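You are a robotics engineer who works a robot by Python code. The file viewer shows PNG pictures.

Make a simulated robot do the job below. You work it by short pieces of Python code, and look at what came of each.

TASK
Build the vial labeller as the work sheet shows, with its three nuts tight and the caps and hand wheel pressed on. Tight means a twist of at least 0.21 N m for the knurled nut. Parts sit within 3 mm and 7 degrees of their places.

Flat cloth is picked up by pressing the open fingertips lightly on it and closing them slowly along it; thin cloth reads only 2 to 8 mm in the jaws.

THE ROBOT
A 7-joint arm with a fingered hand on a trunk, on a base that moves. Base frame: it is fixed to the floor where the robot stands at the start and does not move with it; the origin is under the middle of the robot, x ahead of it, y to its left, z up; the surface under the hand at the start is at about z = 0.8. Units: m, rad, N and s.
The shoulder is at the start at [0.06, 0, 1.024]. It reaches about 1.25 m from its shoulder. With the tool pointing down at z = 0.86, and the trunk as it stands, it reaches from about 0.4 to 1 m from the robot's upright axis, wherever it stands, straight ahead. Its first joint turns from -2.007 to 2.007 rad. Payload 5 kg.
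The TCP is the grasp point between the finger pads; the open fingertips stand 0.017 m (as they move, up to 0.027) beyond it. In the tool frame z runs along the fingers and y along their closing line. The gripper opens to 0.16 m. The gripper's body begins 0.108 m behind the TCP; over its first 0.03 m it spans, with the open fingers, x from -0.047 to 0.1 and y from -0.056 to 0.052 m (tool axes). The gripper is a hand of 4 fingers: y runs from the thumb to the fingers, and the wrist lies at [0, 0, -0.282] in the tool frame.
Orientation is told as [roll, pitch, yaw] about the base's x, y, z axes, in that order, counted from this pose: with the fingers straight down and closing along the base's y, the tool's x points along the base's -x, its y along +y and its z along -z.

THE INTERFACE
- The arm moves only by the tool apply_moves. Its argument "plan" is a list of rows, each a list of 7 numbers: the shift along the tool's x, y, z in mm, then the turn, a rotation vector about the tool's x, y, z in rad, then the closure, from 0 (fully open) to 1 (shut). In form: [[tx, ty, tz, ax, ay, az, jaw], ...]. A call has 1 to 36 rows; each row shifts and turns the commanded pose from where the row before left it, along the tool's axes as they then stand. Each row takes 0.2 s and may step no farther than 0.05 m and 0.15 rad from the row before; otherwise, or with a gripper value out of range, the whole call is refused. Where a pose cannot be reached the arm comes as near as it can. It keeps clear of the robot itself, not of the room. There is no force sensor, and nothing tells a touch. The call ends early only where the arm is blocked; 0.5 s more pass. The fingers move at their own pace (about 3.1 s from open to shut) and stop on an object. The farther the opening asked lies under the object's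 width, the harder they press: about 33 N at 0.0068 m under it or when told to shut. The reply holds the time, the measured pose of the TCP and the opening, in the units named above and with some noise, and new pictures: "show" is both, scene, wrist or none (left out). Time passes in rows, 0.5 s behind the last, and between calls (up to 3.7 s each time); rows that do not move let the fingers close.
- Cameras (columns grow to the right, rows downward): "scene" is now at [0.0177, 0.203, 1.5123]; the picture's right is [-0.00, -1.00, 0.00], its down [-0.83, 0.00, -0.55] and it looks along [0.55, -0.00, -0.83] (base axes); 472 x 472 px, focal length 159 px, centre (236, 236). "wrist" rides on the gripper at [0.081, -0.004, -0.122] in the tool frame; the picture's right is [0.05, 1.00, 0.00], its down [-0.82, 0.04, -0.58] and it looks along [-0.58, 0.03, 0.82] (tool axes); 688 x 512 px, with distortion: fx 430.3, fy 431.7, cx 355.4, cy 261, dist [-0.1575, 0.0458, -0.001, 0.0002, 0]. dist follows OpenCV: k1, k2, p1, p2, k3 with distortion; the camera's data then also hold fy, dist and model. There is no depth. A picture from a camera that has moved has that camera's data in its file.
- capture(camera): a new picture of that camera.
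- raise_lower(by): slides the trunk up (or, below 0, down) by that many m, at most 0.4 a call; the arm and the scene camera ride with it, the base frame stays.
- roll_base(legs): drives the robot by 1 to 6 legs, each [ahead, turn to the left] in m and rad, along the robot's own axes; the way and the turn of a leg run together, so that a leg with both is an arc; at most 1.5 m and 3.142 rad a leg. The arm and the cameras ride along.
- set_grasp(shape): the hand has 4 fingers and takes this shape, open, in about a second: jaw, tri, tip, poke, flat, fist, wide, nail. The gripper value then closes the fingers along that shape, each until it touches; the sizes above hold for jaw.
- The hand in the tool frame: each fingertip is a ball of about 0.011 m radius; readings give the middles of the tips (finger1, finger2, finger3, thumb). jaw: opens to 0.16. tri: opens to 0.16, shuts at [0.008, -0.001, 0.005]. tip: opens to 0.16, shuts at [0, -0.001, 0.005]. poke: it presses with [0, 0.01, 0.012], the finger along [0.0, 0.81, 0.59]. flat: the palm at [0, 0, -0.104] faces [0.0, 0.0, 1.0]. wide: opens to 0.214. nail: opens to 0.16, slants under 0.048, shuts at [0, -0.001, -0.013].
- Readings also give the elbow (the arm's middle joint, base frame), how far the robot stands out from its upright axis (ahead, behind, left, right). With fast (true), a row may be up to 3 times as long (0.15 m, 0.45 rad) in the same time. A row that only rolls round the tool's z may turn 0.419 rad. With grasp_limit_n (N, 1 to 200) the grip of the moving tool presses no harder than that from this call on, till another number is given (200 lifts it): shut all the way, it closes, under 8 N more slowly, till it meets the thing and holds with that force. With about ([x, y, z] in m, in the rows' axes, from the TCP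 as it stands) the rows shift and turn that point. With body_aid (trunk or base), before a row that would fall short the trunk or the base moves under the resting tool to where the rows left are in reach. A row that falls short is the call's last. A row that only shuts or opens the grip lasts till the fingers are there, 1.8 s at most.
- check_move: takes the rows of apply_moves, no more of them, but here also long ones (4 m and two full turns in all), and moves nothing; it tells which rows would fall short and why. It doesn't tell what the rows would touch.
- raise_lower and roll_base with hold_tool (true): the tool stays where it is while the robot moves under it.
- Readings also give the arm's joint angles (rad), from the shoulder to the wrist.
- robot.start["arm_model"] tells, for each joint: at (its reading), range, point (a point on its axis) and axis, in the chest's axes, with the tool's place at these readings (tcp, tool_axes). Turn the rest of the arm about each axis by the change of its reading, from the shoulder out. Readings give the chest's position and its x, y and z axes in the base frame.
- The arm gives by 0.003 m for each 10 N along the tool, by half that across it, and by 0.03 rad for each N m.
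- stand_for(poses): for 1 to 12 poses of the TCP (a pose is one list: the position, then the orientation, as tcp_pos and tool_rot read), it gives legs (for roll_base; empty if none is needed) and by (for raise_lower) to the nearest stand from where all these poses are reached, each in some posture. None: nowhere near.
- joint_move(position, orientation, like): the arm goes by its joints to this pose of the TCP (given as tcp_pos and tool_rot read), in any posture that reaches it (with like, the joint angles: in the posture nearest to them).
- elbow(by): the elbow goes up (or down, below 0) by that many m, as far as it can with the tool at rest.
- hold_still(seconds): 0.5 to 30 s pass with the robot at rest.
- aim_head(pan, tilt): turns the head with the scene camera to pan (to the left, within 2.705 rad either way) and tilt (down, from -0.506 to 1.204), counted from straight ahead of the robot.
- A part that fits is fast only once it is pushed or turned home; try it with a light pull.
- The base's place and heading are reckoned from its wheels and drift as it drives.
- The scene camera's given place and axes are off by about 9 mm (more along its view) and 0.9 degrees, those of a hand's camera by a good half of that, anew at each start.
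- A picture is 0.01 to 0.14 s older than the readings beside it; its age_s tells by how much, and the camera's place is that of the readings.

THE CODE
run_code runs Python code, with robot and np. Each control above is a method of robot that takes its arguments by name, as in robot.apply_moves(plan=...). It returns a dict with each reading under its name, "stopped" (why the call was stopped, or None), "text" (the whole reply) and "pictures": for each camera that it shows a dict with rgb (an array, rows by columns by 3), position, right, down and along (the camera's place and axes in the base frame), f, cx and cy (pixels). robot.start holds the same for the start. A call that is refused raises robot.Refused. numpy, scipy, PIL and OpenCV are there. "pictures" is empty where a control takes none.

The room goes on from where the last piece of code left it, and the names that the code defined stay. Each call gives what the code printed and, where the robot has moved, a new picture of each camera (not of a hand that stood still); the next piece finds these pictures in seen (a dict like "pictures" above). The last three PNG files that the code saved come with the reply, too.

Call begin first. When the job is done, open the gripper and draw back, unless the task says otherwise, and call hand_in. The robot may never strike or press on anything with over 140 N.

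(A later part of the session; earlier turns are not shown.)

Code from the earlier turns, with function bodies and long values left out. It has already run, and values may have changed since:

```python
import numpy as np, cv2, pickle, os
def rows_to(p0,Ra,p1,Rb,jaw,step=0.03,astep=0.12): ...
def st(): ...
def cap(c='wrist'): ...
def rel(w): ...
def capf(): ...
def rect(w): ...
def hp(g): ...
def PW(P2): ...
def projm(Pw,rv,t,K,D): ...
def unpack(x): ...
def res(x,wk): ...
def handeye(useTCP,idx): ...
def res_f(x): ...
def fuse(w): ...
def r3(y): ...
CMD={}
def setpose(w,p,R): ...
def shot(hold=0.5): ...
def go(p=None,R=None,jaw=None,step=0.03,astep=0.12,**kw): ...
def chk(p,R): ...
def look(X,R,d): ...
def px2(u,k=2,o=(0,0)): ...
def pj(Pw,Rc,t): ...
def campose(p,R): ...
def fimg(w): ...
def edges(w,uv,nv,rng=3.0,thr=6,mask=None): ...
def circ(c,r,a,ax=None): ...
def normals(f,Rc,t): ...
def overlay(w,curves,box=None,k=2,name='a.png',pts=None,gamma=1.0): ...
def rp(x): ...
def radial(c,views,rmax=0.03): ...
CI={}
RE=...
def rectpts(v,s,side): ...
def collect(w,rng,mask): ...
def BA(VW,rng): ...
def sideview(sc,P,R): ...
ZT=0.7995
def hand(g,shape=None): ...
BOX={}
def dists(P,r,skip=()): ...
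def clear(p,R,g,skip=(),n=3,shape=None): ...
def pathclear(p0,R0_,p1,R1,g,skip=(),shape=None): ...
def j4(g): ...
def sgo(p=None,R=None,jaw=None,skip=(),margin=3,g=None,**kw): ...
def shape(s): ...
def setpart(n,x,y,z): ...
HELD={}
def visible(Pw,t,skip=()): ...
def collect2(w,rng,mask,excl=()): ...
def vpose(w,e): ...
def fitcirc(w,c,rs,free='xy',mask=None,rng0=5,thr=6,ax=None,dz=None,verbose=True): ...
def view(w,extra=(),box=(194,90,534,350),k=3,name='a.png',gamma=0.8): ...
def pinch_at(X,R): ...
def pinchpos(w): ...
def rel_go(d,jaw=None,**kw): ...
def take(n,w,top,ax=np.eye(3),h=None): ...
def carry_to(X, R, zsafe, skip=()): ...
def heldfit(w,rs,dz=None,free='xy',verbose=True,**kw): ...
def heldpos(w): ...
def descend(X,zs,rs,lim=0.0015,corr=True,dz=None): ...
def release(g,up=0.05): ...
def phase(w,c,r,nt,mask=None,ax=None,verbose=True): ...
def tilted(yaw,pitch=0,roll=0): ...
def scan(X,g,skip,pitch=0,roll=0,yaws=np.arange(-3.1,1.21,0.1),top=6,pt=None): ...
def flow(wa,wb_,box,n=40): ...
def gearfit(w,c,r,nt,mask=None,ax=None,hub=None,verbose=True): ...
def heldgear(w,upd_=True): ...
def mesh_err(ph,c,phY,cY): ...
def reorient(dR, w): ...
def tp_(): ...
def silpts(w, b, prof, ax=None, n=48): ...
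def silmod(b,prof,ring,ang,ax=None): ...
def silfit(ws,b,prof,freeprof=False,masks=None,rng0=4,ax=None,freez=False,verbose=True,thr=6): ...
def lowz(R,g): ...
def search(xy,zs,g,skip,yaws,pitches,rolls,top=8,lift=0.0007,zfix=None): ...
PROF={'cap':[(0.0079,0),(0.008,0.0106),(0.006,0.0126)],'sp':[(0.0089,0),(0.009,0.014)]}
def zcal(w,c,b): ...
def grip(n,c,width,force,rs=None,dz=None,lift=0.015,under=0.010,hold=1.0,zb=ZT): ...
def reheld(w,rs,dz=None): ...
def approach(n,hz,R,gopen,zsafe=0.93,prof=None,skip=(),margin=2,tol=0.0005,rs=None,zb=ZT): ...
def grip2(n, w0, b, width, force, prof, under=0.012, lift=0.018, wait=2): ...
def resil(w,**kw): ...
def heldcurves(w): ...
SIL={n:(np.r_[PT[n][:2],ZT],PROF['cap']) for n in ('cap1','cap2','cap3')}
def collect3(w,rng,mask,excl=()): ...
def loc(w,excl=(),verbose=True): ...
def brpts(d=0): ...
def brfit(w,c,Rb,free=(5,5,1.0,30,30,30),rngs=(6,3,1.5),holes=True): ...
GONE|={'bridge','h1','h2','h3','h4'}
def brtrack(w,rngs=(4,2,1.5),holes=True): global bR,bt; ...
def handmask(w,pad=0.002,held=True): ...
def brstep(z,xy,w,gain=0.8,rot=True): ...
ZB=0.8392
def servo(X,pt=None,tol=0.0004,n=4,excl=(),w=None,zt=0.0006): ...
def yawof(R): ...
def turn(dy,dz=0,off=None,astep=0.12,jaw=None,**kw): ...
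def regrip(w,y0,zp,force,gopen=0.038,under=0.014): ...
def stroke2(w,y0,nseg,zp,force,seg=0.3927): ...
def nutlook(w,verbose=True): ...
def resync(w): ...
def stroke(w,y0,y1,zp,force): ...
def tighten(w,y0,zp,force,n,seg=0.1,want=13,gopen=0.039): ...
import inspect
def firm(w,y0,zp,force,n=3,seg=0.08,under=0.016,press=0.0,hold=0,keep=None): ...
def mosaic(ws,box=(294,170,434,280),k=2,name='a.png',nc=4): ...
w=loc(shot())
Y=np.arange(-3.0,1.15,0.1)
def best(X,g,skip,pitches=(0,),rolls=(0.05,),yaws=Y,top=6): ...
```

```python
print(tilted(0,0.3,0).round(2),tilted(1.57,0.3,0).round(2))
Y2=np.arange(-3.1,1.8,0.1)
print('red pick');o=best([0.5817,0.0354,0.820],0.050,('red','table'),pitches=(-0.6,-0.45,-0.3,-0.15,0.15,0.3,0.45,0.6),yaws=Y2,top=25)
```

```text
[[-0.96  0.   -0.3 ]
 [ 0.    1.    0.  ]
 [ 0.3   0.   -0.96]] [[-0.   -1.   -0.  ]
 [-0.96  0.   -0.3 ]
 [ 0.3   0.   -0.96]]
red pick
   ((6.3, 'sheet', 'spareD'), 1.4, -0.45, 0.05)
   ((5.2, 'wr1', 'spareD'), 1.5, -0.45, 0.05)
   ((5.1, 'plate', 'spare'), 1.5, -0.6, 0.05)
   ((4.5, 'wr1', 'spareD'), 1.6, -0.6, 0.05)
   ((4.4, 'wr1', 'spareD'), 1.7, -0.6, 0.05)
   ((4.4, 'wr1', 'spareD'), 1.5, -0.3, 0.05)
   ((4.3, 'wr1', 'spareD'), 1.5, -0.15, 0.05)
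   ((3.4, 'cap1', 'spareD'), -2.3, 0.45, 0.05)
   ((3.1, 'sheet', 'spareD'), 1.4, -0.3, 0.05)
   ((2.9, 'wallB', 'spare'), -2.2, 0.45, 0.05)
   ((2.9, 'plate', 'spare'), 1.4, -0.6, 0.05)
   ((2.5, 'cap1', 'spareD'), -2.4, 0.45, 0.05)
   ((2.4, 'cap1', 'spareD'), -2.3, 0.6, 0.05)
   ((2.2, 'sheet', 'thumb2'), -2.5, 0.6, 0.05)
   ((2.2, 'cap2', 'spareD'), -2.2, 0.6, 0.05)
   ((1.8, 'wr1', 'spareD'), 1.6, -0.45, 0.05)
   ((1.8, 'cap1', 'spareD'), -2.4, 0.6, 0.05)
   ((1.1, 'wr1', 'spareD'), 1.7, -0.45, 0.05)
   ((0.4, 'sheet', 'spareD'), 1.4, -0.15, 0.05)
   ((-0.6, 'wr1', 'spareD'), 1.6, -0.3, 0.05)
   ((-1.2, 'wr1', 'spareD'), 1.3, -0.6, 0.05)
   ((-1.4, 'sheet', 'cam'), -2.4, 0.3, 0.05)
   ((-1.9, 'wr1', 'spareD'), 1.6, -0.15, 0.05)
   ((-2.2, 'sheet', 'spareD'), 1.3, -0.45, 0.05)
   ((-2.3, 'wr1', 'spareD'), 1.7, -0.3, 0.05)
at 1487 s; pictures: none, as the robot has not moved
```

```python
am=robot.start['arm_model']
print(am if not isinstance(am,dict) else {k:(v if k!='joints' else [j['range'] for j in v]) for k,v in am.items()})
def best(X,g,skip,pitches=(0,),rolls=(0.05,),yaws=Y,top=6,shape=None):
    o=[]
    for pt_ in pitches:
        for ro in rolls:
            for y in yaws:
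                R=tilted(y,pt_,ro);o.append((clear(pinch_at(X,R),R,g,skip,1,shape)[0],round(float(y),2),pt_,ro))
    o.sort(reverse=True)
    for x in o[:top]: print('  ',x)
    return o
Y3=np.arange(-4.6,1.45,0.1)
print('red pick jaw');o=best([0.5817,0.0354,0.820],0.050,('red','table'),pitches=(-0.45,-0.3,-0.15,0,0.15,0.3,0.45),yaws=Y3,top=20,shape='jaw')
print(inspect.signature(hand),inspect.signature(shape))
```

```text
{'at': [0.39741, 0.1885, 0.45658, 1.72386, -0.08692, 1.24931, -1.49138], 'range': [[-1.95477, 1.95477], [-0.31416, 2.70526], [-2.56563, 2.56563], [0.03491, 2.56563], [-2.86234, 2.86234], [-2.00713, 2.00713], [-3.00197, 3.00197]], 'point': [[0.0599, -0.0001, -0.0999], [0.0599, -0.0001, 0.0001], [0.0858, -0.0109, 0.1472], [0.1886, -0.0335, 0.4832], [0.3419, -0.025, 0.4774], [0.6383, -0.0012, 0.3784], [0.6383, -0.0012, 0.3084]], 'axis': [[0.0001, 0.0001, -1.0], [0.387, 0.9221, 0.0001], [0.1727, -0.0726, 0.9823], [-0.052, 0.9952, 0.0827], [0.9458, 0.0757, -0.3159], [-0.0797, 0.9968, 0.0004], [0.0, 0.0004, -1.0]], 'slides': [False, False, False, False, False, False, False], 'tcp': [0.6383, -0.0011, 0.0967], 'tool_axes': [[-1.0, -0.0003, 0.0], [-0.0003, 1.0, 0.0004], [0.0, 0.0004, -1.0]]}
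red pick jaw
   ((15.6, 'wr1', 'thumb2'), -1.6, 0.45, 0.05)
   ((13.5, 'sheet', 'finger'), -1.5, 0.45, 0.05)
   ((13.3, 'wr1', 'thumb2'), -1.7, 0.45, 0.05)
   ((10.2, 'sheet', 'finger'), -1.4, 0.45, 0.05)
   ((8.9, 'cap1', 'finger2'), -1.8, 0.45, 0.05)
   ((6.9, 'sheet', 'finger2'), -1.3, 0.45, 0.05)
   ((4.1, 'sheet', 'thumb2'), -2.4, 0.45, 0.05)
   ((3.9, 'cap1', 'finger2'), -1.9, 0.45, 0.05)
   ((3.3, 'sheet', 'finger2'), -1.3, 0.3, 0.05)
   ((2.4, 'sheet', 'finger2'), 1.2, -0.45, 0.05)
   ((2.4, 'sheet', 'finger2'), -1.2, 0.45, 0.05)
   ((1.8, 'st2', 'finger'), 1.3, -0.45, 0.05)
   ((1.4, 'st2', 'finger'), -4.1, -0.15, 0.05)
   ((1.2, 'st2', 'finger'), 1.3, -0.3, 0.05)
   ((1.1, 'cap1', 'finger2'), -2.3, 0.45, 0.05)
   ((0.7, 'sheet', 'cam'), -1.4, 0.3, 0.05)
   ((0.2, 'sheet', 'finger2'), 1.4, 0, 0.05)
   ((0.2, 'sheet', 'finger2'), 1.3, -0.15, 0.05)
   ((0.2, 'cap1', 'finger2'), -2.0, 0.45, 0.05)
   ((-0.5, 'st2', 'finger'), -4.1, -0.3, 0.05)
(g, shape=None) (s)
at 1487 s; pictures: none, as the robot has not moved
```

```python
Xr=[0.5817,0.0354,0.821]
print(BOX['st1'],BOX['st2'])
print('A');o=best(Xr,0.048,('red','table'),pitches=(0.3,0.35,0.4,0.45,0.5),rolls=(0,0.05,0.1),yaws=np.arange(-2.6,-2.0,0.05),top=8)
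print('B');o=best(Xr,0.048,('red','table'),pitches=(-0.5,-0.4,-0.3,-0.2,-0.1,0),rolls=(0,0.05,0.1),yaws=np.arange(1.1,1.6,0.05),top=12)
for x in o[:12]:
    R=tilted(x[1],x[2],x[3]);print(x,clear(pinch_at(Xr,R),R,0.048,('red','table'),4))
Xp=[0.396,0.0561,ZB+0.0215]
for p_ in (0.4,-0.3,-0.4):
    print('place',p_);o=best(Xp,0.046,('org','pO'),pitches=(p_,),top=5)
```

```text
[ 0.54   -0.13    0.8115  0.      0.019   0.005 ] [0.54   0.     0.8115 0.     0.019  0.005 ]
A
   ((6.0, 'wallB', 'spare'), -2.2, 0.45, 0.1)
   ((6.0, 'cap1', 'spareD'), -2.25, 0.45, 0.1)
   ((5.9, 'cap2', 'spareD'), -2.2, 0.5, 0.1)
   ((5.5, 'cap1', 'spareD'), -2.25, 0.5, 0.1)
   ((5.2, 'wallB', 'spare'), -2.25, 0.4, 0.05)
   ((5.2, 'cap1', 'spareD'), -2.25, 0.45, 0.05)
   ((4.9, 'cap1', 'spareD'), -2.25, 0.5, 0.05)
   ((4.4, 'cap1', 'spareD'), -2.25, 0.5, 0)
B
   ((10.6, 'wr1', 'spareD'), 1.45, -0.5, 0.1)
   ((10.0, 'wr1', 'spareD'), 1.45, -0.4, 0.1)
   ((9.5, 'wr1', 'spareD'), 1.45, -0.3, 0.1)
   ((8.8, 'wr1', 'spareD'), 1.5, -0.5, 0.1)
   ((8.8, 'wr1', 'spareD'), 1.4, -0.5, 0.1)
   ((8.4, 'wr1', 'spareD'), 1.45, -0.4, 0.05)
   ((8.4, 'sheet', 'spareD'), 1.4, -0.4, 0.1)
   ((8.3, 'sheet', 'spareD'), 1.45, -0.2, 0.1)
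   ((8.0, 'sheet', 'spareD'), 1.45, -0.3, 0.05)
   ((7.7, 'wr1', 'spareD'), 1.55, -0.5, 0.1)
   ((7.7, 'wr1', 'spareD'), 1.5, -0.4, 0.1)
   ((6.8, 'wr1', 'spareD'), 1.5, -0.3, 0.1)
((10.6, 'wr1', 'spareD'), 1.45, -0.5, 0.1) [(10.6, 'wr1', 'spareD'), (11.5, 'plate', 'spare'), (15.4, 'sheet', 'spareD'), (15.9, 'bridge', 'spare')]
((10.0, 'wr1', 'spareD'), 1.45, -0.4, 0.1) [(10.0, 'wr1', 'spareD'), (12.9, 'sheet', 'spareD'), (14.8, 'plate', 'spare'), (16.7, 'bridge', 'spare')]
((9.5, 'wr1', 'spareD'), 1.45, -0.3, 0.1) [(9.5, 'wr1', 'spareD'), (10.5, 'sheet', 'spareD'), (17.8, 'plate', 'spareM'), (18.3, 'bridge', 'spare')]
((8.8, 'wr1', 'spareD'), 1.5, -0.5, 0.1) [(8.8, 'wr1', 'spareD'), (12.5, 'plate', 'spare'), (17.5, 'bridge', 'spare'), (19.8, 'sheet', 'spareD')]
((8.8, 'wr1', 'spareD'), 1.4, -0.5, 0.1) [(8.8, 'wr1', 'spareD'), (10.7, 'plate', 'spare'), (10.9, 'sheet', 'spareD'), (14.6, 'bridge', 'spare')]
((8.4, 'wr1', 'spareD'), 1.45, -0.4, 0.05) [(8.4, 'wr1', 'spareD'), (9.6, 'plate', 'spare'), (10.1, 'sheet', 'spareD'), (14.7, 'bridge', 'spare')]
((8.4, 'sheet', 'spareD'), 1.4, -0.4, 0.1) [(8.4, 'sheet', 'spareD'), (9.3, 'wr1', 'spareD'), (14.2, 'plate', 'spare'), (15.6, 'bridge', 'spare')]
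((8.3, 'sheet', 'spareD'), 1.45, -0.2, 0.1) [(8.3, 'sheet', 'spareD'), (9.1, 'wr1', 'spareD'), (19.4, 'plate', 'spareM'), (20.4, 'bridge', 'spare')]
((8.0, 'sheet', 'spareD'), 1.45, -0.3, 0.05) [(8.0, 'sheet', 'spareD'), (8.2, 'wr1', 'spareD'), (12.6, 'plate', 'spare'), (15.1, 'bridge', 'spare')]
((7.7, 'wr1', 'spareD'), 1.55, -0.5, 0.1) [(7.7, 'wr1', 'spareD'), (13.8, 'plate', 'spare'), (19.4, 'bridge', 'spare'), (20.7, 'st2', 'finger')]
((7.7, 'wr1', 'spareD'), 1.5, -0.4, 0.1) [(7.7, 'wr1', 'spareD'), (15.7, 'plate', 'spare'), (17.4, 'sheet', 'spareD'), (18.1, 'bridge', 'spare')]
((6.8, 'wr1', 'spareD'), 1.5, -0.3, 0.1) [(6.8, 'wr1', 'spareD'), (15.1, 'sheet', 'spareD'), (18.9, 'plate', 'spareM'), (19.6, 'bridge', 'spare')]
place 0.4
   ((5.7, 'bridge', 'tnail'), 0.9, 0.4, 0.05)
   ((5.3, 'bridge', 'tnail'), 0.8, 0.4, 0.05)
   ((5.3, 'bridge', 'tnail'), -0.7, 0.4, 0.05)
   ((4.4, 'nut3', 'fnail'), -0.6, 0.4, 0.05)
   ((3.5, 'nut3', 'thumb'), -2.5, 0.4, 0.05)
place -0.3
   ((5.2, 'bridge', 'tnail'), -0.7, -0.3, 0.05)
   ((5.2, 'bridge', 'tnail'), -2.4, -0.3, 0.05)
   ((5.1, 'block', 'tnail'), -2.3, -0.3, 0.05)
   ((4.9, 'block', 'tnail'), -2.2, -0.3, 0.05)
   ((4.6, 'nut3', 'finger'), -0.6, -0.3, 0.05)
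place -0.4
   ((5.3, 'bridge', 'tnail'), -2.4, -0.4, 0.05)
   ((5.1, 'block', 'tnail'), -2.3, -0.4, 0.05)
   ((5.0, 'block', 'tnail'), -2.2, -0.4, 0.05)
   ((4.3, 'nut3', 'finger'), -0.6, -0.4, 0.05)
   ((3.9, 'nut3', 'thumb'), -2.5, -0.4, 0.05)
at 1487 s; pictures: none, as the robot has not moved
```

```python
for y,p_ in ((1.45,-0.3),(1.45,-0.2),(1.4,-0.3),(1.3,-0.3)):
    R=tilted(y,p_,0.08)
    # two-leg path: the positive way round
    rows=rows_to(CMD['p'],CMD['R'],np.array([0.45,0.0,0.96]),tilted(-0.6,0,0.05),0.7,0.5,1.5)+rows_to(np.array([0.45,0.0,0.96]),tilted(-0.6,0,0.05),pinch_at([0.55,0,0.93],R),R,0.7,0.5,1.5)+rows_to(pinch_at([0.55,0,0.93],R),R,pinch_at(Xr,R),R,0.7,0.5,1.5)
    r=robot.check_move(plan=[list(map(float,x)) for x in rows]);print(y,p_,r['text'][:400])
```

```text
1.45 -0.3 would fall short: row 4, 5 (row 4: the arm would meet the robot's body; short by 0.007 m and 0.14 rad; another posture of the arm reaches the last pose; with body_aid the robot looks for a place from which the rows are in reach)
fingertips at the last pose, as now bent (base frame): [[0.336, 0.307, 0.841], [0.392, 0.39, 0.821], [0.304, 0.355, 0.859], [0.444, 0.426, 0.82]]
1.45 -0.2 every row is in reach
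fingertips at the last pose, as now bent (base frame): [[0.335, 0.309, 0.844], [0.392, 0.39, 0.822], [0.302, 0.358, 0.856], [0.444, 0.426, 0.82]]
1.4 -0.3 would fall short: row 4, 5 (row 4: the arm would meet the robot's body; short by 0.005 m and 0.087 rad; another posture of the arm reaches the last pose; with body_aid the robot looks for a place from which the rows are in reach)
fingertips at the last pose, as now bent (base frame): [[0.331, 0.312, 0.841], [0.391, 0.392, 0.822], [0.302, 0.361, 0.859], [0.445, 0.425, 0.82]]
1.3 -0.3 every row is in reach
fingertips at the last pose, as now bent (base frame): [[0.322, 0.321, 0.841], [0.39, 0.394, 0.821], [0.297, 0.372, 0.859], [0.447, 0.422, 0.82]]
at 1487 s; pictures: scene, wrist
```

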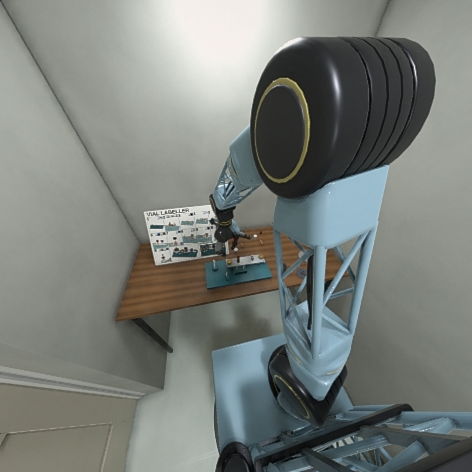

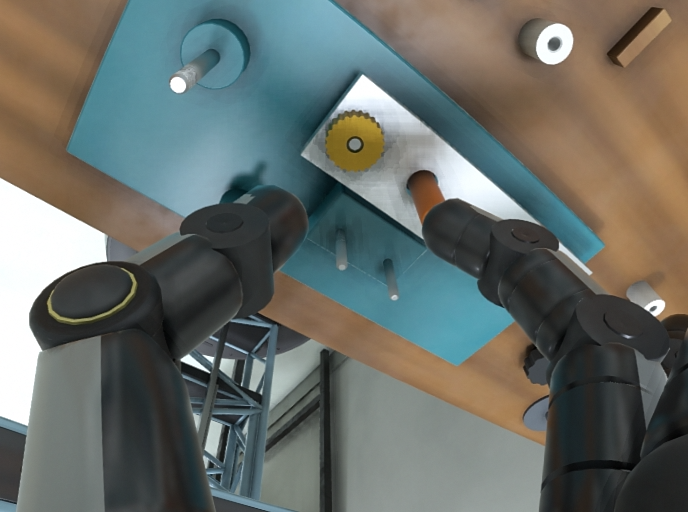

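```python
sgo([0.43,-0.02,0.96],tilted(-1.6,0,0.05),astep=0.12)
sgo([0.46,-0.04,0.96],tilted(-0.1,0,0.05),astep=0.12)
R=tilted(1.45,-0.2,0.07)
sgo(pinch_at([0.52,-0.02,0.93],R),R,jaw=j4(0.050),astep=0.1)
w=loc(shot());print(w['q'])
for z in (0.92,0.9,0.88,0.86,0.84,0.821): print(z,clear(pinch_at([0.5817,0.0354,z],R),R,0.050,('red','table'),3))
```

```text
loc P [517.5 -22.4 935.6] off [-2.13 -1.42  0.68] E [ 0.4 -0.3 -0.7 -0.  -0.9  0.9] sd [0.16 0.13 0.12] n 199 med 0.24 gap 0.0489
[ 0.457  0.473  0.431  1.782  0.01   0.972 -3.012]
0.92 [(34.6, 'sheet', 'palm'), (42.6, 'wallB', 'thumb2'), (76.3, 'org', 'spareM')]
0.9 [(34.4, 'sheet', 'palm'), (42.6, 'wallB', 'thumb2'), (65.0, 'org', 'spare')]
0.88 [(32.1, 'sheet', 'spareD'), (42.6, 'wallB', 'thumb2'), (48.6, 'wr1', 'spareD')]
0.86 [(22.8, 'sheet', 'spareD'), (31.0, 'wr1', 'spareD'), (41.1, 'bridge', 'spareM')]
0.84 [(14.1, 'sheet', 'spareD'), (17.0, 'wr1', 'spareD'), (27.9, 'bridge', 'spare')]
0.821 [(7.0, 'sheet', 'spareD'), (8.4, 'wr1', 'spareD'), (17.5, 'plate', 'spareM')]
at 1496 s; pictures: scene, wrist
```

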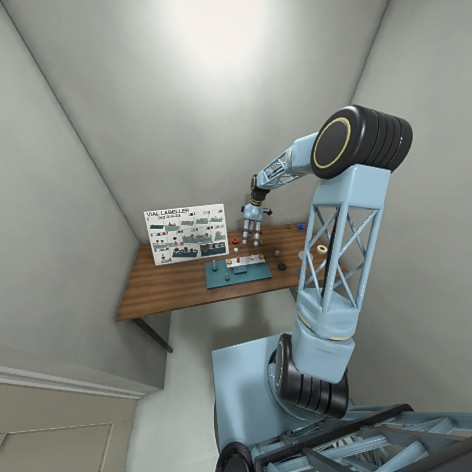

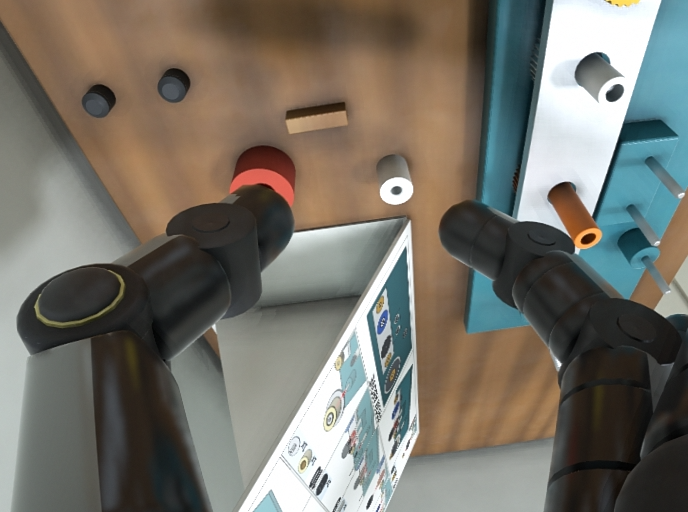

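```python
R=tilted(1.43,-0.2,0.07)
print(clear(pinch_at([0.5817,0.0354,0.8205],R),R,0.050,('red','table'),3))
w,c=approach('red',0.8205,R,0.050,zsafe=0.90)
print(c,w['q']);view(w)
```

```text
[(5.0, 'sheet', 'spareD'), (9.7, 'wr1', 'spareD'), (17.0, 'plate', 'spareM')]
loc P [582.3  27.4 850.8] off [ 0.95 -7.01  0.41] E [ 0.3 -0.5  0.1 -0.2 -0.5  0.9] sd [0.11 0.1  0.13] n 62 med 0.18 gap 0.0489
circ [581.93  34.77 825.43] d [ 0.19 -0.6  -0.  ] tilt [-0. -0.] D [17.18 40.01] n 88 med 0.23
circ [581.85  34.7  825.43] d [-0.08 -0.07 -0.  ] tilt [0. 0.] D [17.16 40.02] n 84 med 0.19
 err [-0.43  0.59 -1.52] off [ 1.3 -7.7 -0.1] sd [0.1  0.08 0.11]
circ [582.    35.57 825.43] d [ 0.14  0.86 -0.  ] tilt [-0. -0.] D [17.35 39.92] n 81 med 0.18
 err [-0.7   0.37 -0.28] off [ 2.  -7.1  0.2] sd [0.11 0.08 0.11]
circ [581.93  35.55 825.43] d [-0.07 -0.02 -0.  ] tilt [-0. -0.] D [17.29 39.94] n 79 med 0.19
 err [ 0.19  0.2  -0.15] off [ 1.6 -7.2  0.4] sd [0.1  0.07 0.11]
[0.5819 0.0356 0.8254] [ 0.396  0.724  0.515  1.676 -0.173  0.846 -2.798]
at 1502 s; pictures: scene, wrist, a.png
```

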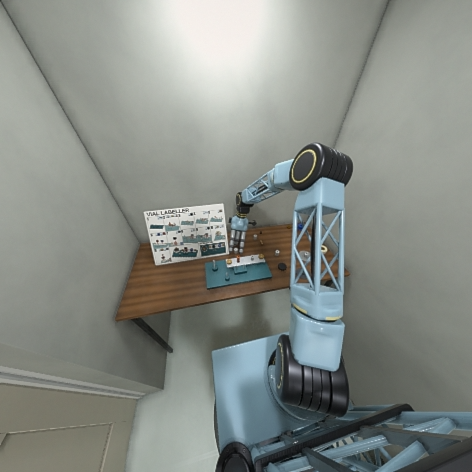

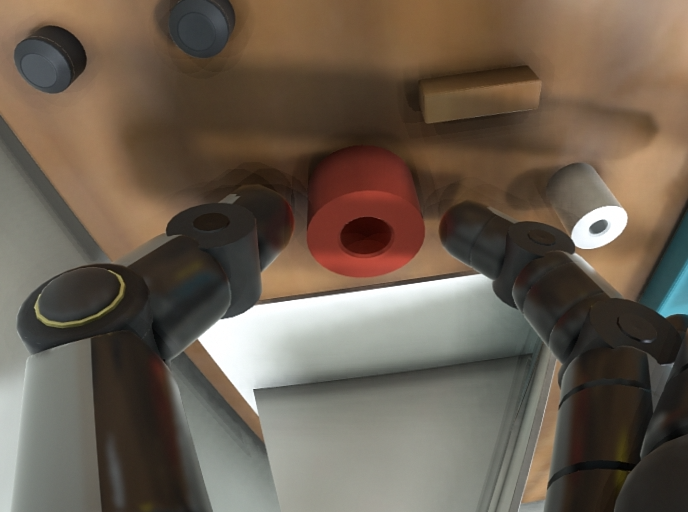

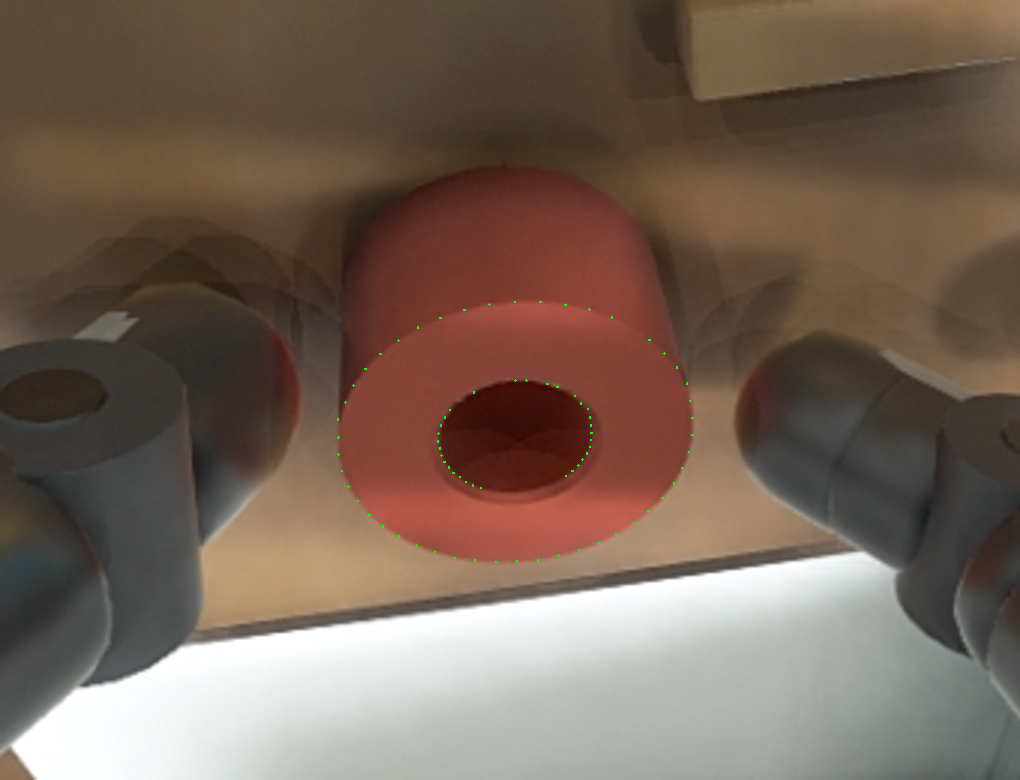

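```python
print(w['roff'],yawof(w['Rt']),w['Rt'].round(3),CMD['R'].round(3))
resync(w)
w=grip('red',c,0.040,10,under=0.012,hold=0.4,lift=0.02)
print(w['gap'],w['off'])
```

```text
[-0.0076  0.0061 -0.0778] 1.3655562479273238 [[-0.214 -0.976 -0.032]
 [-0.958  0.203  0.201]
 [-0.19   0.073 -0.979]] [[-0.138 -0.99  -0.041]
 [-0.97   0.126  0.206]
 [-0.199  0.069 -0.978]]
Traceback (most recent call last):
  File "code119", line 3, in <module>
    w=grip('red',c,0.040,10,under=0.012,hold=0.4,lift=0.02)
  File "code53", line 8, in grip
    go(jaw=j4(width-under),grasp_limit_n=force);w=loc(shot(hold),(n,));print('tips',(w['tips']*1000).round(1).tolist())
                                                      ~~~~^^^^^^
Refused: 0.4 is not a number from 0.5 to 30
at 1504 s; pictures: scene, wrist
```

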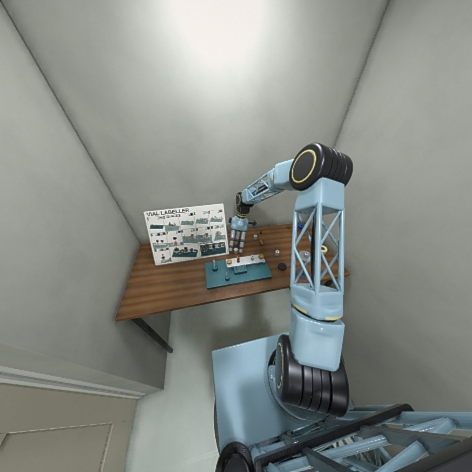

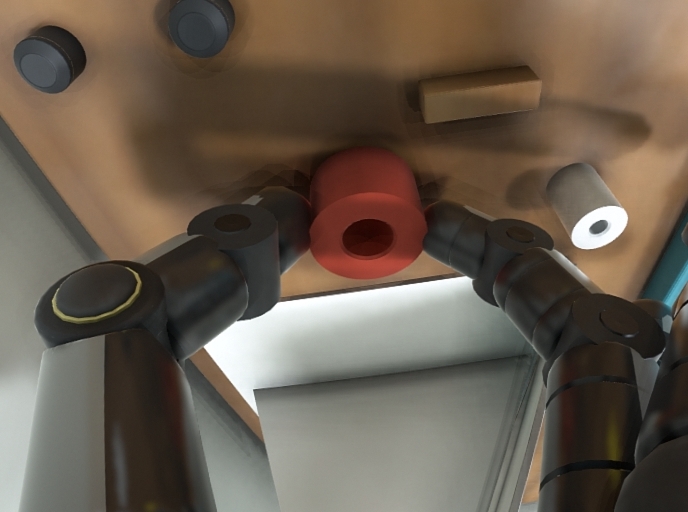

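```python
w0=shot(0);print((w0['tips']*1000).round(1).tolist(),w0['gap'])
rel_go([0,0,0.03],step=0.008)
w0=loc(w0,('red',));c,_=fitcirc(w0,c,CI['red'][3:]);take('red',w0,c,h=c[2]-ZT)
w=loc(shot());heldfit(w,CI['red'][3:]);view(w)
print((w['tips']*1000).round(1).tolist(),w['gap'])
```

```text
[[29.6, 114.0, -6.4], [0.2, 27.3, 5.7], [-30.3, 113.2, -6.0], [0.3, -30.6, 4.1]] 0.0357
loc P [581.3  34.5 825.4] off [ 0.    0.07 -0.16] E [-0.   0.2  0.8  0.   0.2  0. ] sd [0.09 0.07 0.1 ] n 61 med 0.15 gap 0.0357
circ [581.3   35.63 825.43] d [-0.63  0.08 -0.  ] tilt [-0. -0.] D [17.24 39.98] n 69 med 0.17
held bottom in tool [ 3.9  -1.66 25.61]
loc P [581.3  34.3 855. ] off [-0.01 -0.15 -0.55] E [ 0.2 -0.2  0.1 -0.1 -0.  -0. ] sd [0.1  0.09 0.12] n 51 med 0.1 gap 0.035
circ [581.19  35.37 855.04] d [-0.1  -0.04  0.  ] tilt [ 0. -0.] D [17.22 40.05] n 66 med 0.16
[[29.5, 95.5, 3.8], [0.2, 27.3, 5.7], [-30.7, 93.9, 4.3], [0.3, -30.6, 4.1]] 0.035
at 1506 s; pictures: scene, wrist, a.png
```

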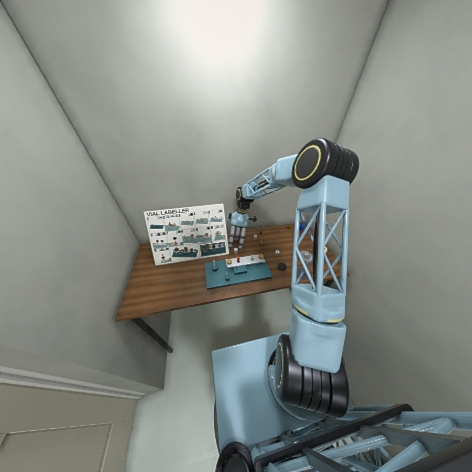

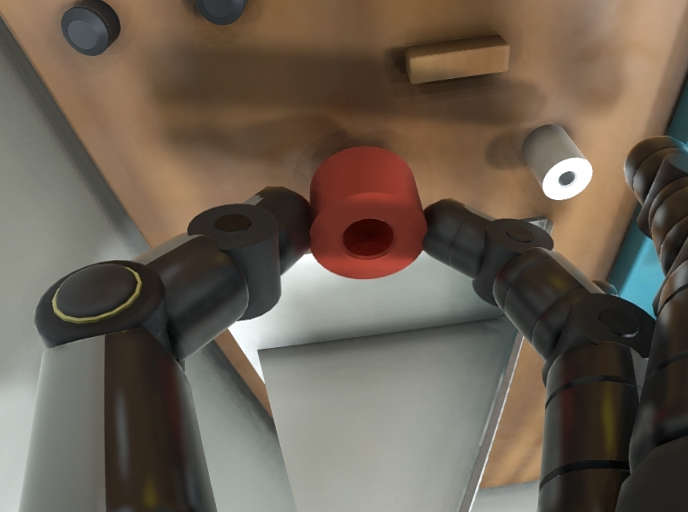

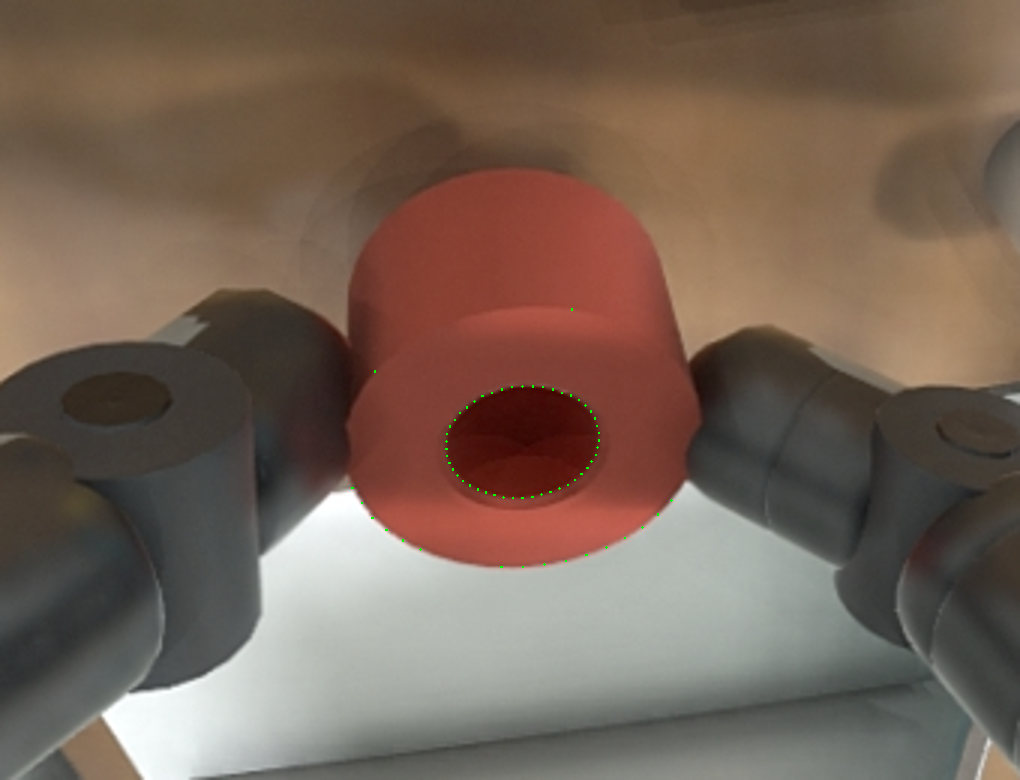

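```python
def Rz(a): return np.array([[np.cos(a),-np.sin(a),0],[np.sin(a),np.cos(a),0],[0,0,1]])
def upright(yaw):
    R0=HELD['R'].T;return Rz(yaw-yawof(R0))@R0
def bestplace(Xb,g,skip,yaws=Y,top=6):
    o=[];H=dict(HELD);HELD.clear()
    try:
        for y in yaws:
            R0=H['R'].T;R=Rz(y-yawof(R0))@R0;o.append((clear(np.array(Xb)-R@H['t'],R,g,skip,2),round(float(y),2)))
    finally: HELD.update(H)
    o.sort(reverse=True)
    for x in o[:top]: print('  ',x)
bestplace([0.396,0.0561,ZB],0.046,('org','pO'),np.arange(-3,1.2,0.05),10)
```

```text
([(3.9, 'bridge', 'tnail'), (4.3, 'block', 'tnail')], -2.3)
   ([(3.8, 'bridge', 'tnail'), (6.2, 'block', 'tnail')], -0.65)
   ([(3.8, 'bridge', 'tnail'), (5.7, 'gM', 'finger2')], 0.8)
   ([(3.8, 'bridge', 'tnail'), (5.2, 'block', 'tnail')], -0.7)
   ([(3.8, 'bridge', 'tnail'), (5.1, 'nut3', 'finger')], -0.6)
   ([(3.8, 'bridge', 'tnail'), (4.9, 'gL', 'spareM')], 0.75)
   ([(3.8, 'bridge', 'tnail'), (4.9, 'block', 'tnail')], -2.4)
   ([(3.8, 'bridge', 'tnail'), (4.7, 'nut3', 'thumb')], -2.45)
   ([(3.8, 'bridge', 'tnail'), (4.5, 'block', 'tnail')], -2.35)
   ([(3.8, 'bridge', 'tnail'), (4.3, 'block', 'tnail')], -0.75)
at 1506 s; pictures: none, as the robot has not moved
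```

```python
sgo(CMD['p']+[0,-0.02,0.04],step=0.015)
sgo(CMD['p']+[-0.06,-0.04,0.04],upright(0.9),step=0.02,astep=0.08)
R=upright(-0.67)
carry_to([0.396,0.0561,0.915],R,0.90)
w=loc(shot(),('orgT',));print(w['roff'],w['q']);reheld(w,CI['red'][3:])
cs,_=fitcirc(w,CI['orgT'][:3],CI['orgT'][3:]);view(w)
```

```text
loc P [395.1  56.4 940.8] off [ 0.05 -0.19 -0.16] E [-0.   1.1  0.2 -0.2  0.3  0.8] sd [0.15 0.14 0.21] n 120 med 0.34 gap 0.035
[0.0052 0.0024 0.0062] [-0.049  0.124  0.115  2.241 -0.18   0.602 -0.593]
circ [396.03  56.01 940.76] d [-0.02  0.09 -0.  ] tilt [0. 0.] D [17.21 39.97] n 67 med 0.15
circ [396.19  56.26 879.5 ] d [ 0.17  0.18 -0.  ] tilt [0. 0.] D [ 9.07 15.96] n 64 med 0.12
at 1513 s; pictures: scene, wrist, a.png
```

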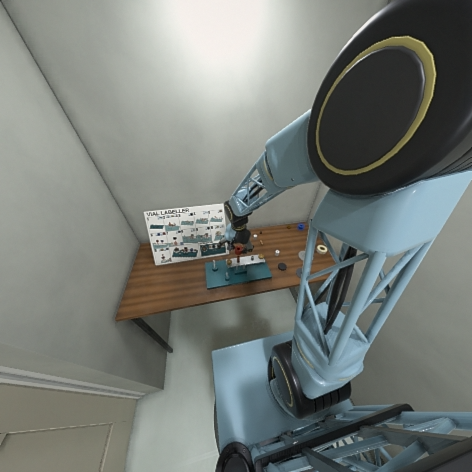

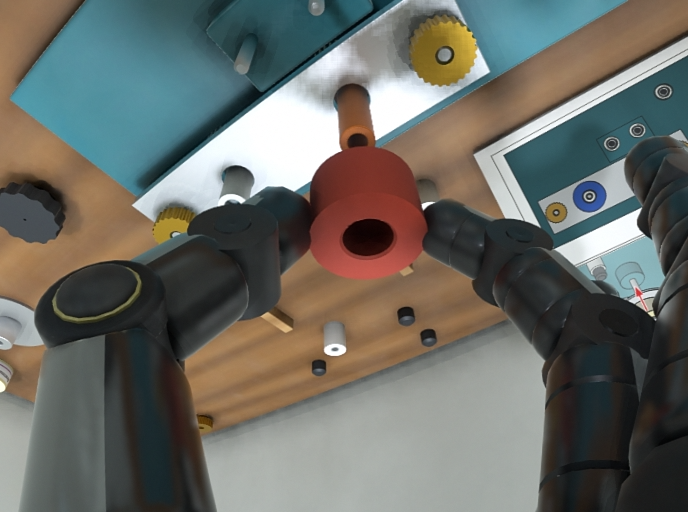

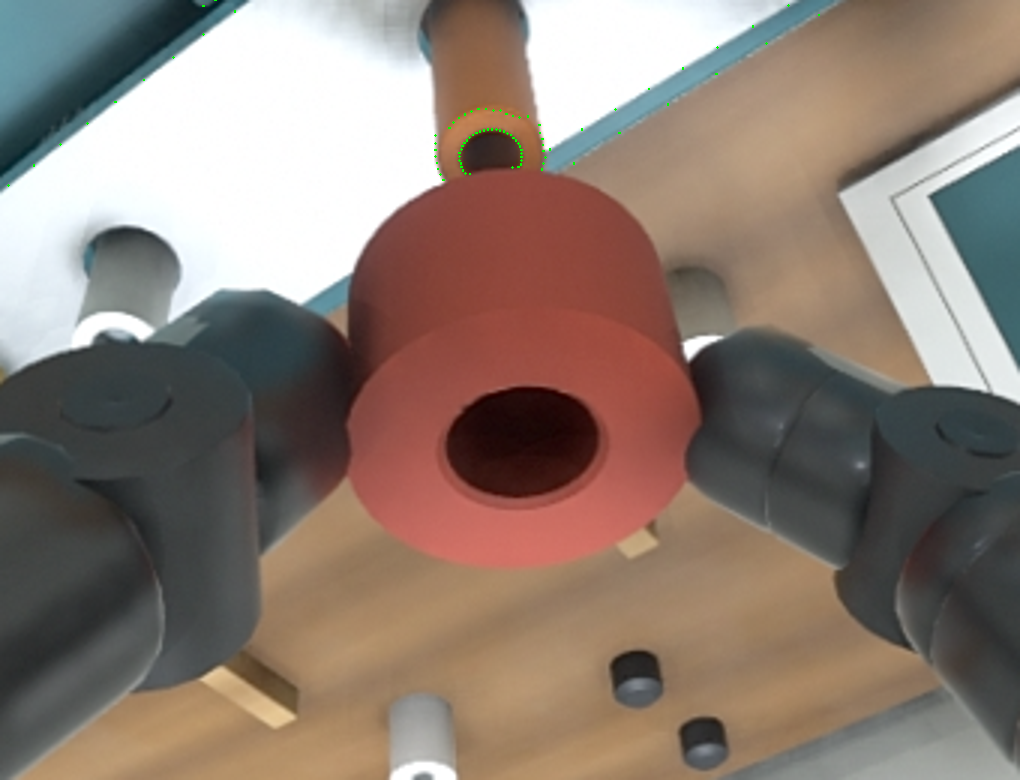

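```python
X=np.array([cs[0],cs[1],0.883])
rel_go(X-heldpos(w),step=0.008)
w=servo(X,HELD['t'],excl=('orgT',))
GONE.add('orgT')
w=descend(X,[0.880,0.8775,0.874,0.868,0.860,0.852,0.845,0.841],CI['red'][3:]);view(w)
```

```text
servo err [-0.06  0.02 -0.07]
Traceback (most recent call last):
  File "code123", line 5, in <module>
    w=descend(X,[0.880,0.8775,0.874,0.868,0.860,0.852,0.845,0.841],CI['red'][3:]);view(w)
  File "code37", line 13, in descend
    if rs:
       ^^
ValueError: The truth value of an array with more than one element is ambiguous. Use a.any() or a.all()
at 1516 s; pictures: scene, wrist
```

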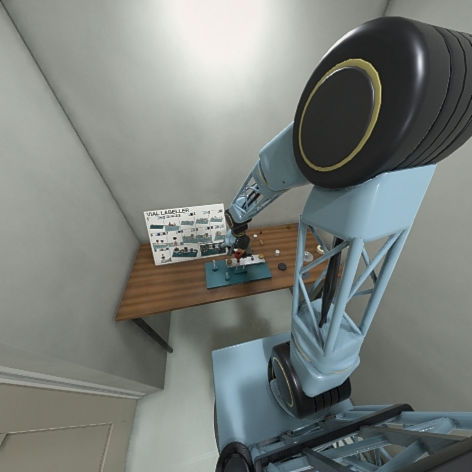

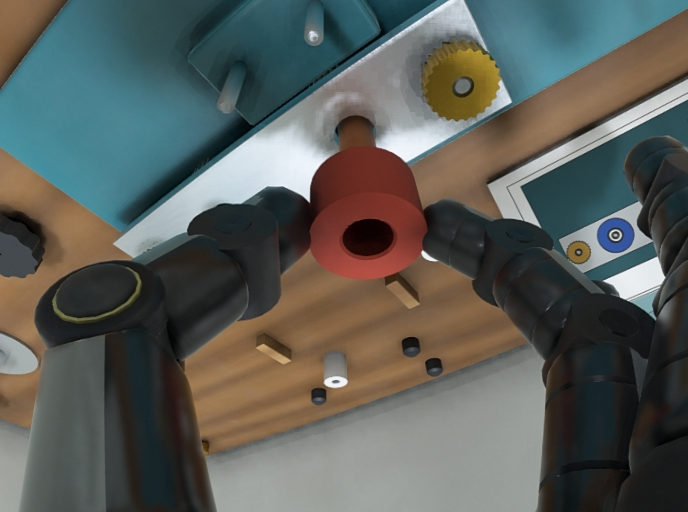

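```python
RS=list(CI['red'][3:])
w=descend(X,[0.8775,0.874,0.868,0.860,0.852,0.845,0.841],RS);view(w)
```

```text
z 877.5 bottom [  0.19   0.13 876.92] lag -0.59 slip [-0.   -0.01 -0.  ] gap 0.035
 z 874.0 bottom [  0.31   0.49 873.  ] lag -1.59 slip [-0.   -0.01  0.  ] gap 0.035
 z 868.0 bottom [ -0.08  -0.44 868.67] lag -0.92 slip [-0.01 -0.01  0.  ] gap 0.035
 z 860.0 bottom [ -0.8   -0.65 860.18] lag -0.74 slip [-0.01 -0.01  0.  ] gap 0.035
 z 852.0 bottom [ -0.58   0.24 851.84] lag -0.89 slip [-0.78 -0.28  0.12] gap 0.0347
 z 845.0 bottom [ -0.19  -0.38 845.07] lag -0.82 slip [-0.75 -0.25  0.12] gap 0.0347
 z 841.0 bottom [  0.21  -0.1  840.94] lag -0.88 slip [-0.25  0.42  0.08] gap 0.0347
at 1528 s; pictures: scene, wrist, a.png
```

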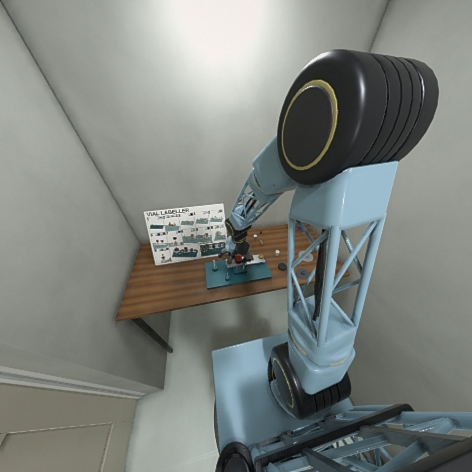

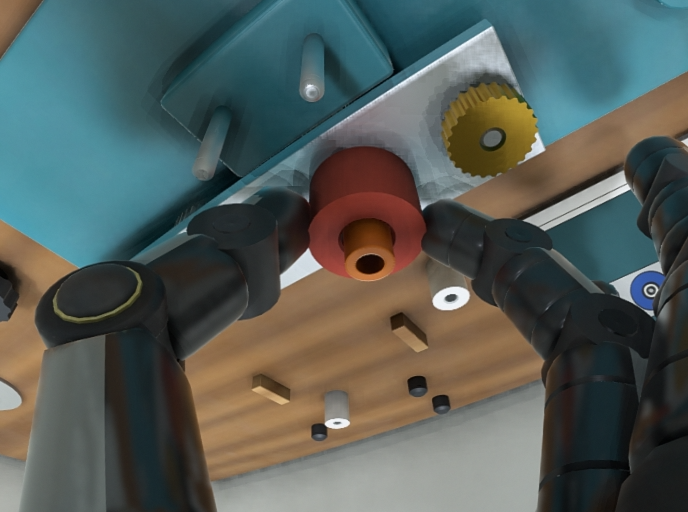

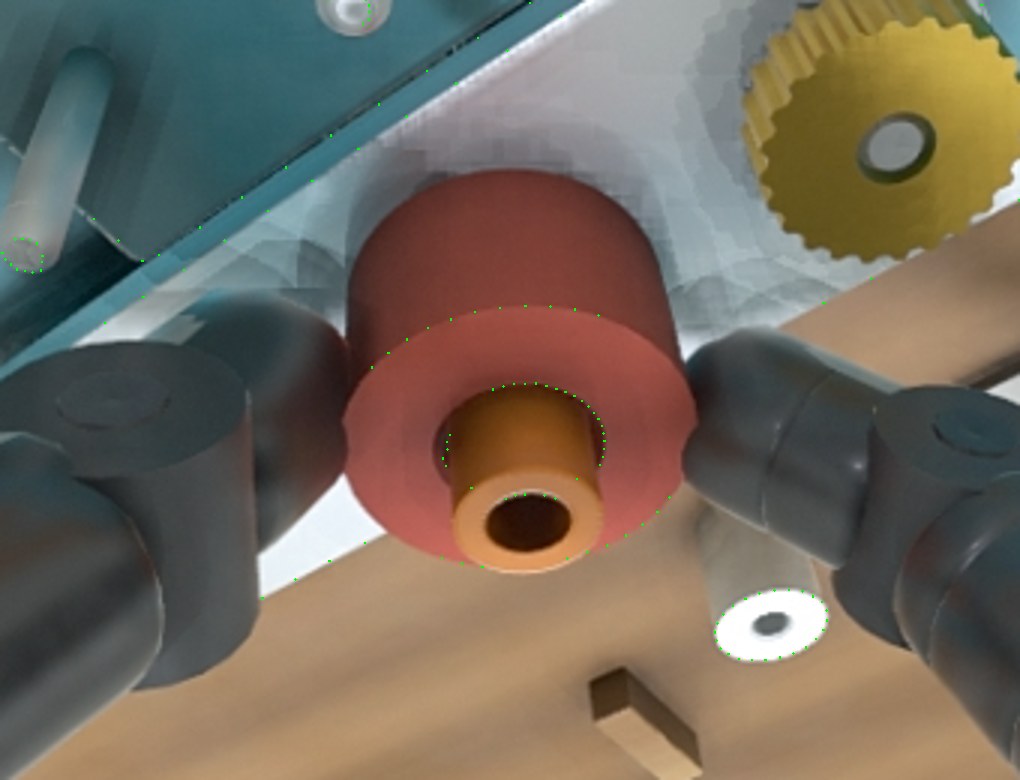

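```python
w=descend(X,[0.8390],None)
w=release(0.048,0.07)
setpart('red',X[0],X[1],ZB)
w=loc(shot());resync(w)
c,_=fitcirc(w,[X[0],X[1],ZB+0.026],[0.020],free='xyz');cs,_=fitcirc(w,CI['orgT'][:3],CI['orgT'][3:]);view(w)
print('blue pick');o=best([0.6289,-0.4555,0.822],0.054,('blue','table'),pitches=(0,-0.1,-0.2,-0.3),yaws=np.arange(-3,1.0,0.05),top=10)
```

```text
z 839.0 bottom [ -0.93   0.19 838.71] lag -0.29 gap 0.0347
tips [[30.0, 124.0, -15.0], [0.0, 35.0, 6.0], [-30.0, 123.0, -14.0], [-0.0, -36.0, 3.0]] 0.048
loc P [395.8  57.7 934.7] off [ 0.27  0.51 -0.56] E [-0.2  0.5  0.5 -0.6  0.5  0.9] sd [0.13 0.14 0.21] n 147 med 0.38 gap 0.048
circ [395.75  56.11 864.74] d [-0.44 -0.15 -0.46] tilt [ 0. -0.] D [40.] n 46 med 0.13
circ [395.91  55.98 879.5 ] d [-0.11 -0.1  -0.  ] tilt [0. 0.] D [ 9.07 15.75] n 96 med 0.1
blue pick
   ((10.7, 'wallB', 'wrist'), 0.4, 0, 0.05)
   ((10.7, 'nut1', 'spareD'), -0.2, -0.3, 0.05)
   ((10.4, 'nut1', 'spareD'), -0.15, -0.3, 0.05)
   ((10.1, 'wallB', 'wrist'), 0.45, 0, 0.05)
   ((9.8, 'nut1', 'spareD'), -0.2, -0.2, 0.05)
   ((9.7, 'nut1', 'spareD'), -0.1, -0.3, 0.05)
   ((9.5, 'wallB', 'wrist'), 0.5, 0, 0.05)
   ((9.5, 'nut1', 'spareD'), 0.35, 0, 0.05)
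   ((8.9, 'wallB', 'wrist'), 0.55, 0, 0.05)
   ((8.8, 'nut1', 'spareD'), -0.25, -0.1, 0.05)
at 1535 s; pictures: scene, wrist, a.png
```

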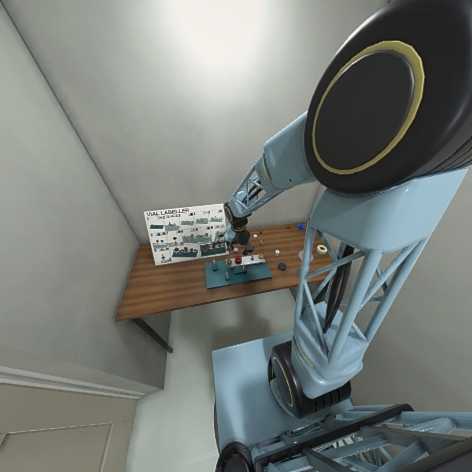

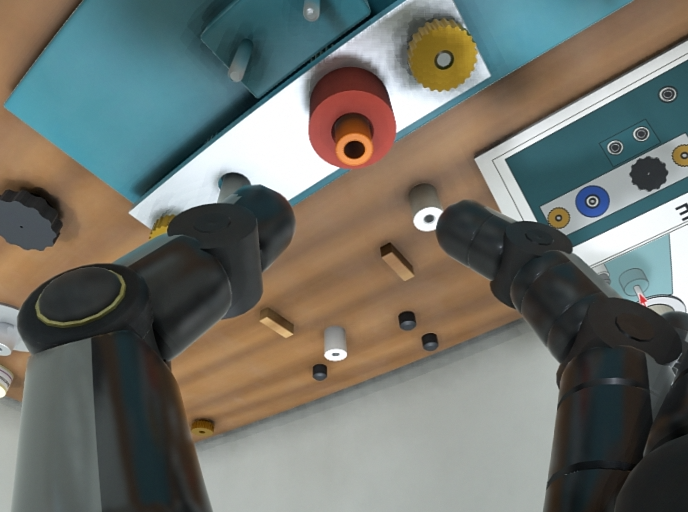

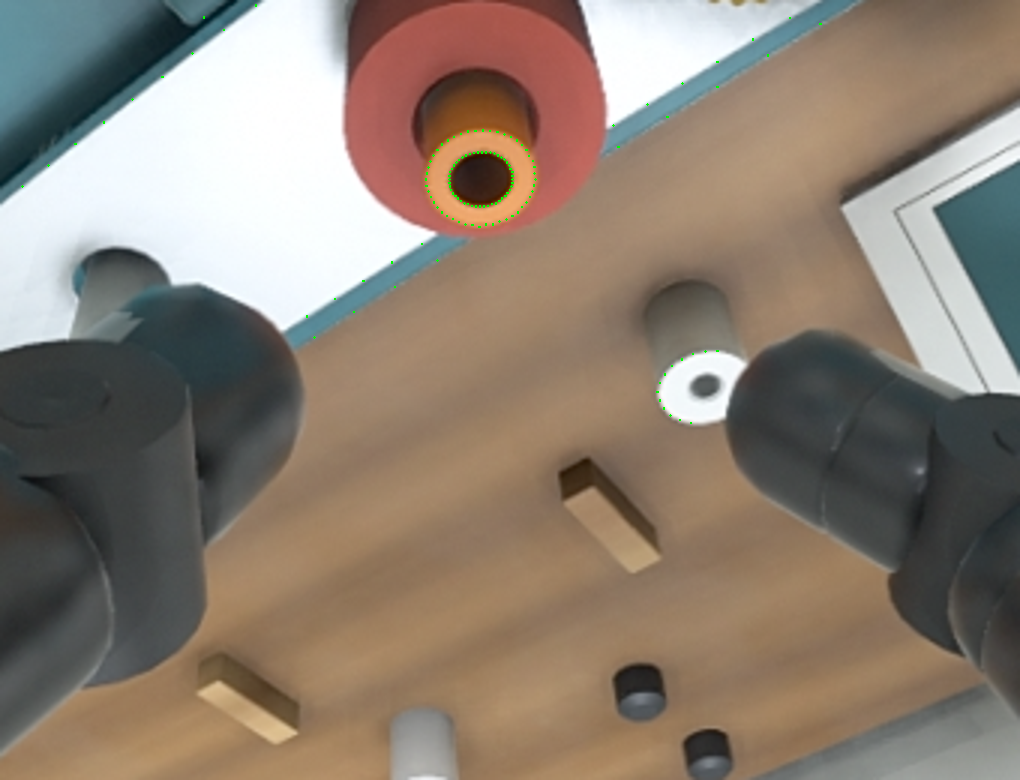

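```python
CI['redP']=np.array([c[0],c[1],c[2],0.020]);RE['redP']=RE.get('red') if isinstance(RE,dict) and 'red' in RE else None
if RE['redP'] is None: RE.pop('redP')
print(type(RE),list(RE)[:10])
R=tilted(-0.2,-0.25,0.05)
sgo([0.42,-0.05,0.96],astep=0.1)
sgo(pinch_at([0.56,-0.38,0.93],R),R,jaw=j4(0.054),astep=0.1)
sgo(pinch_at([0.615,-0.452,0.865],R),R,step=0.02)
w=loc(shot(),('blue',));c,_=fitcirc(w,CI['blue'][:3],list(CI['blue'][3:]),free='xyz');view(w)
```

```text
<class 'dict'> ['plate', 'block', 'bridge', 'bridge2']
loc P [ 613.7 -452.2  871.1] off [-0.12 -0.83  1.22] E [-0.4 -0.3 -0.5 -0.2  0.2  0.1] sd [0.35 0.27 0.38] n 16 med 0.22 gap 0.053
circ [ 627.17 -455.87  826.59] d [-1.69 -0.34  1.7 ] tilt [-0. -0.] D [17.26 44.15] n 89 med 0.24
at 1541 s; pictures: scene, wrist, a.png
```

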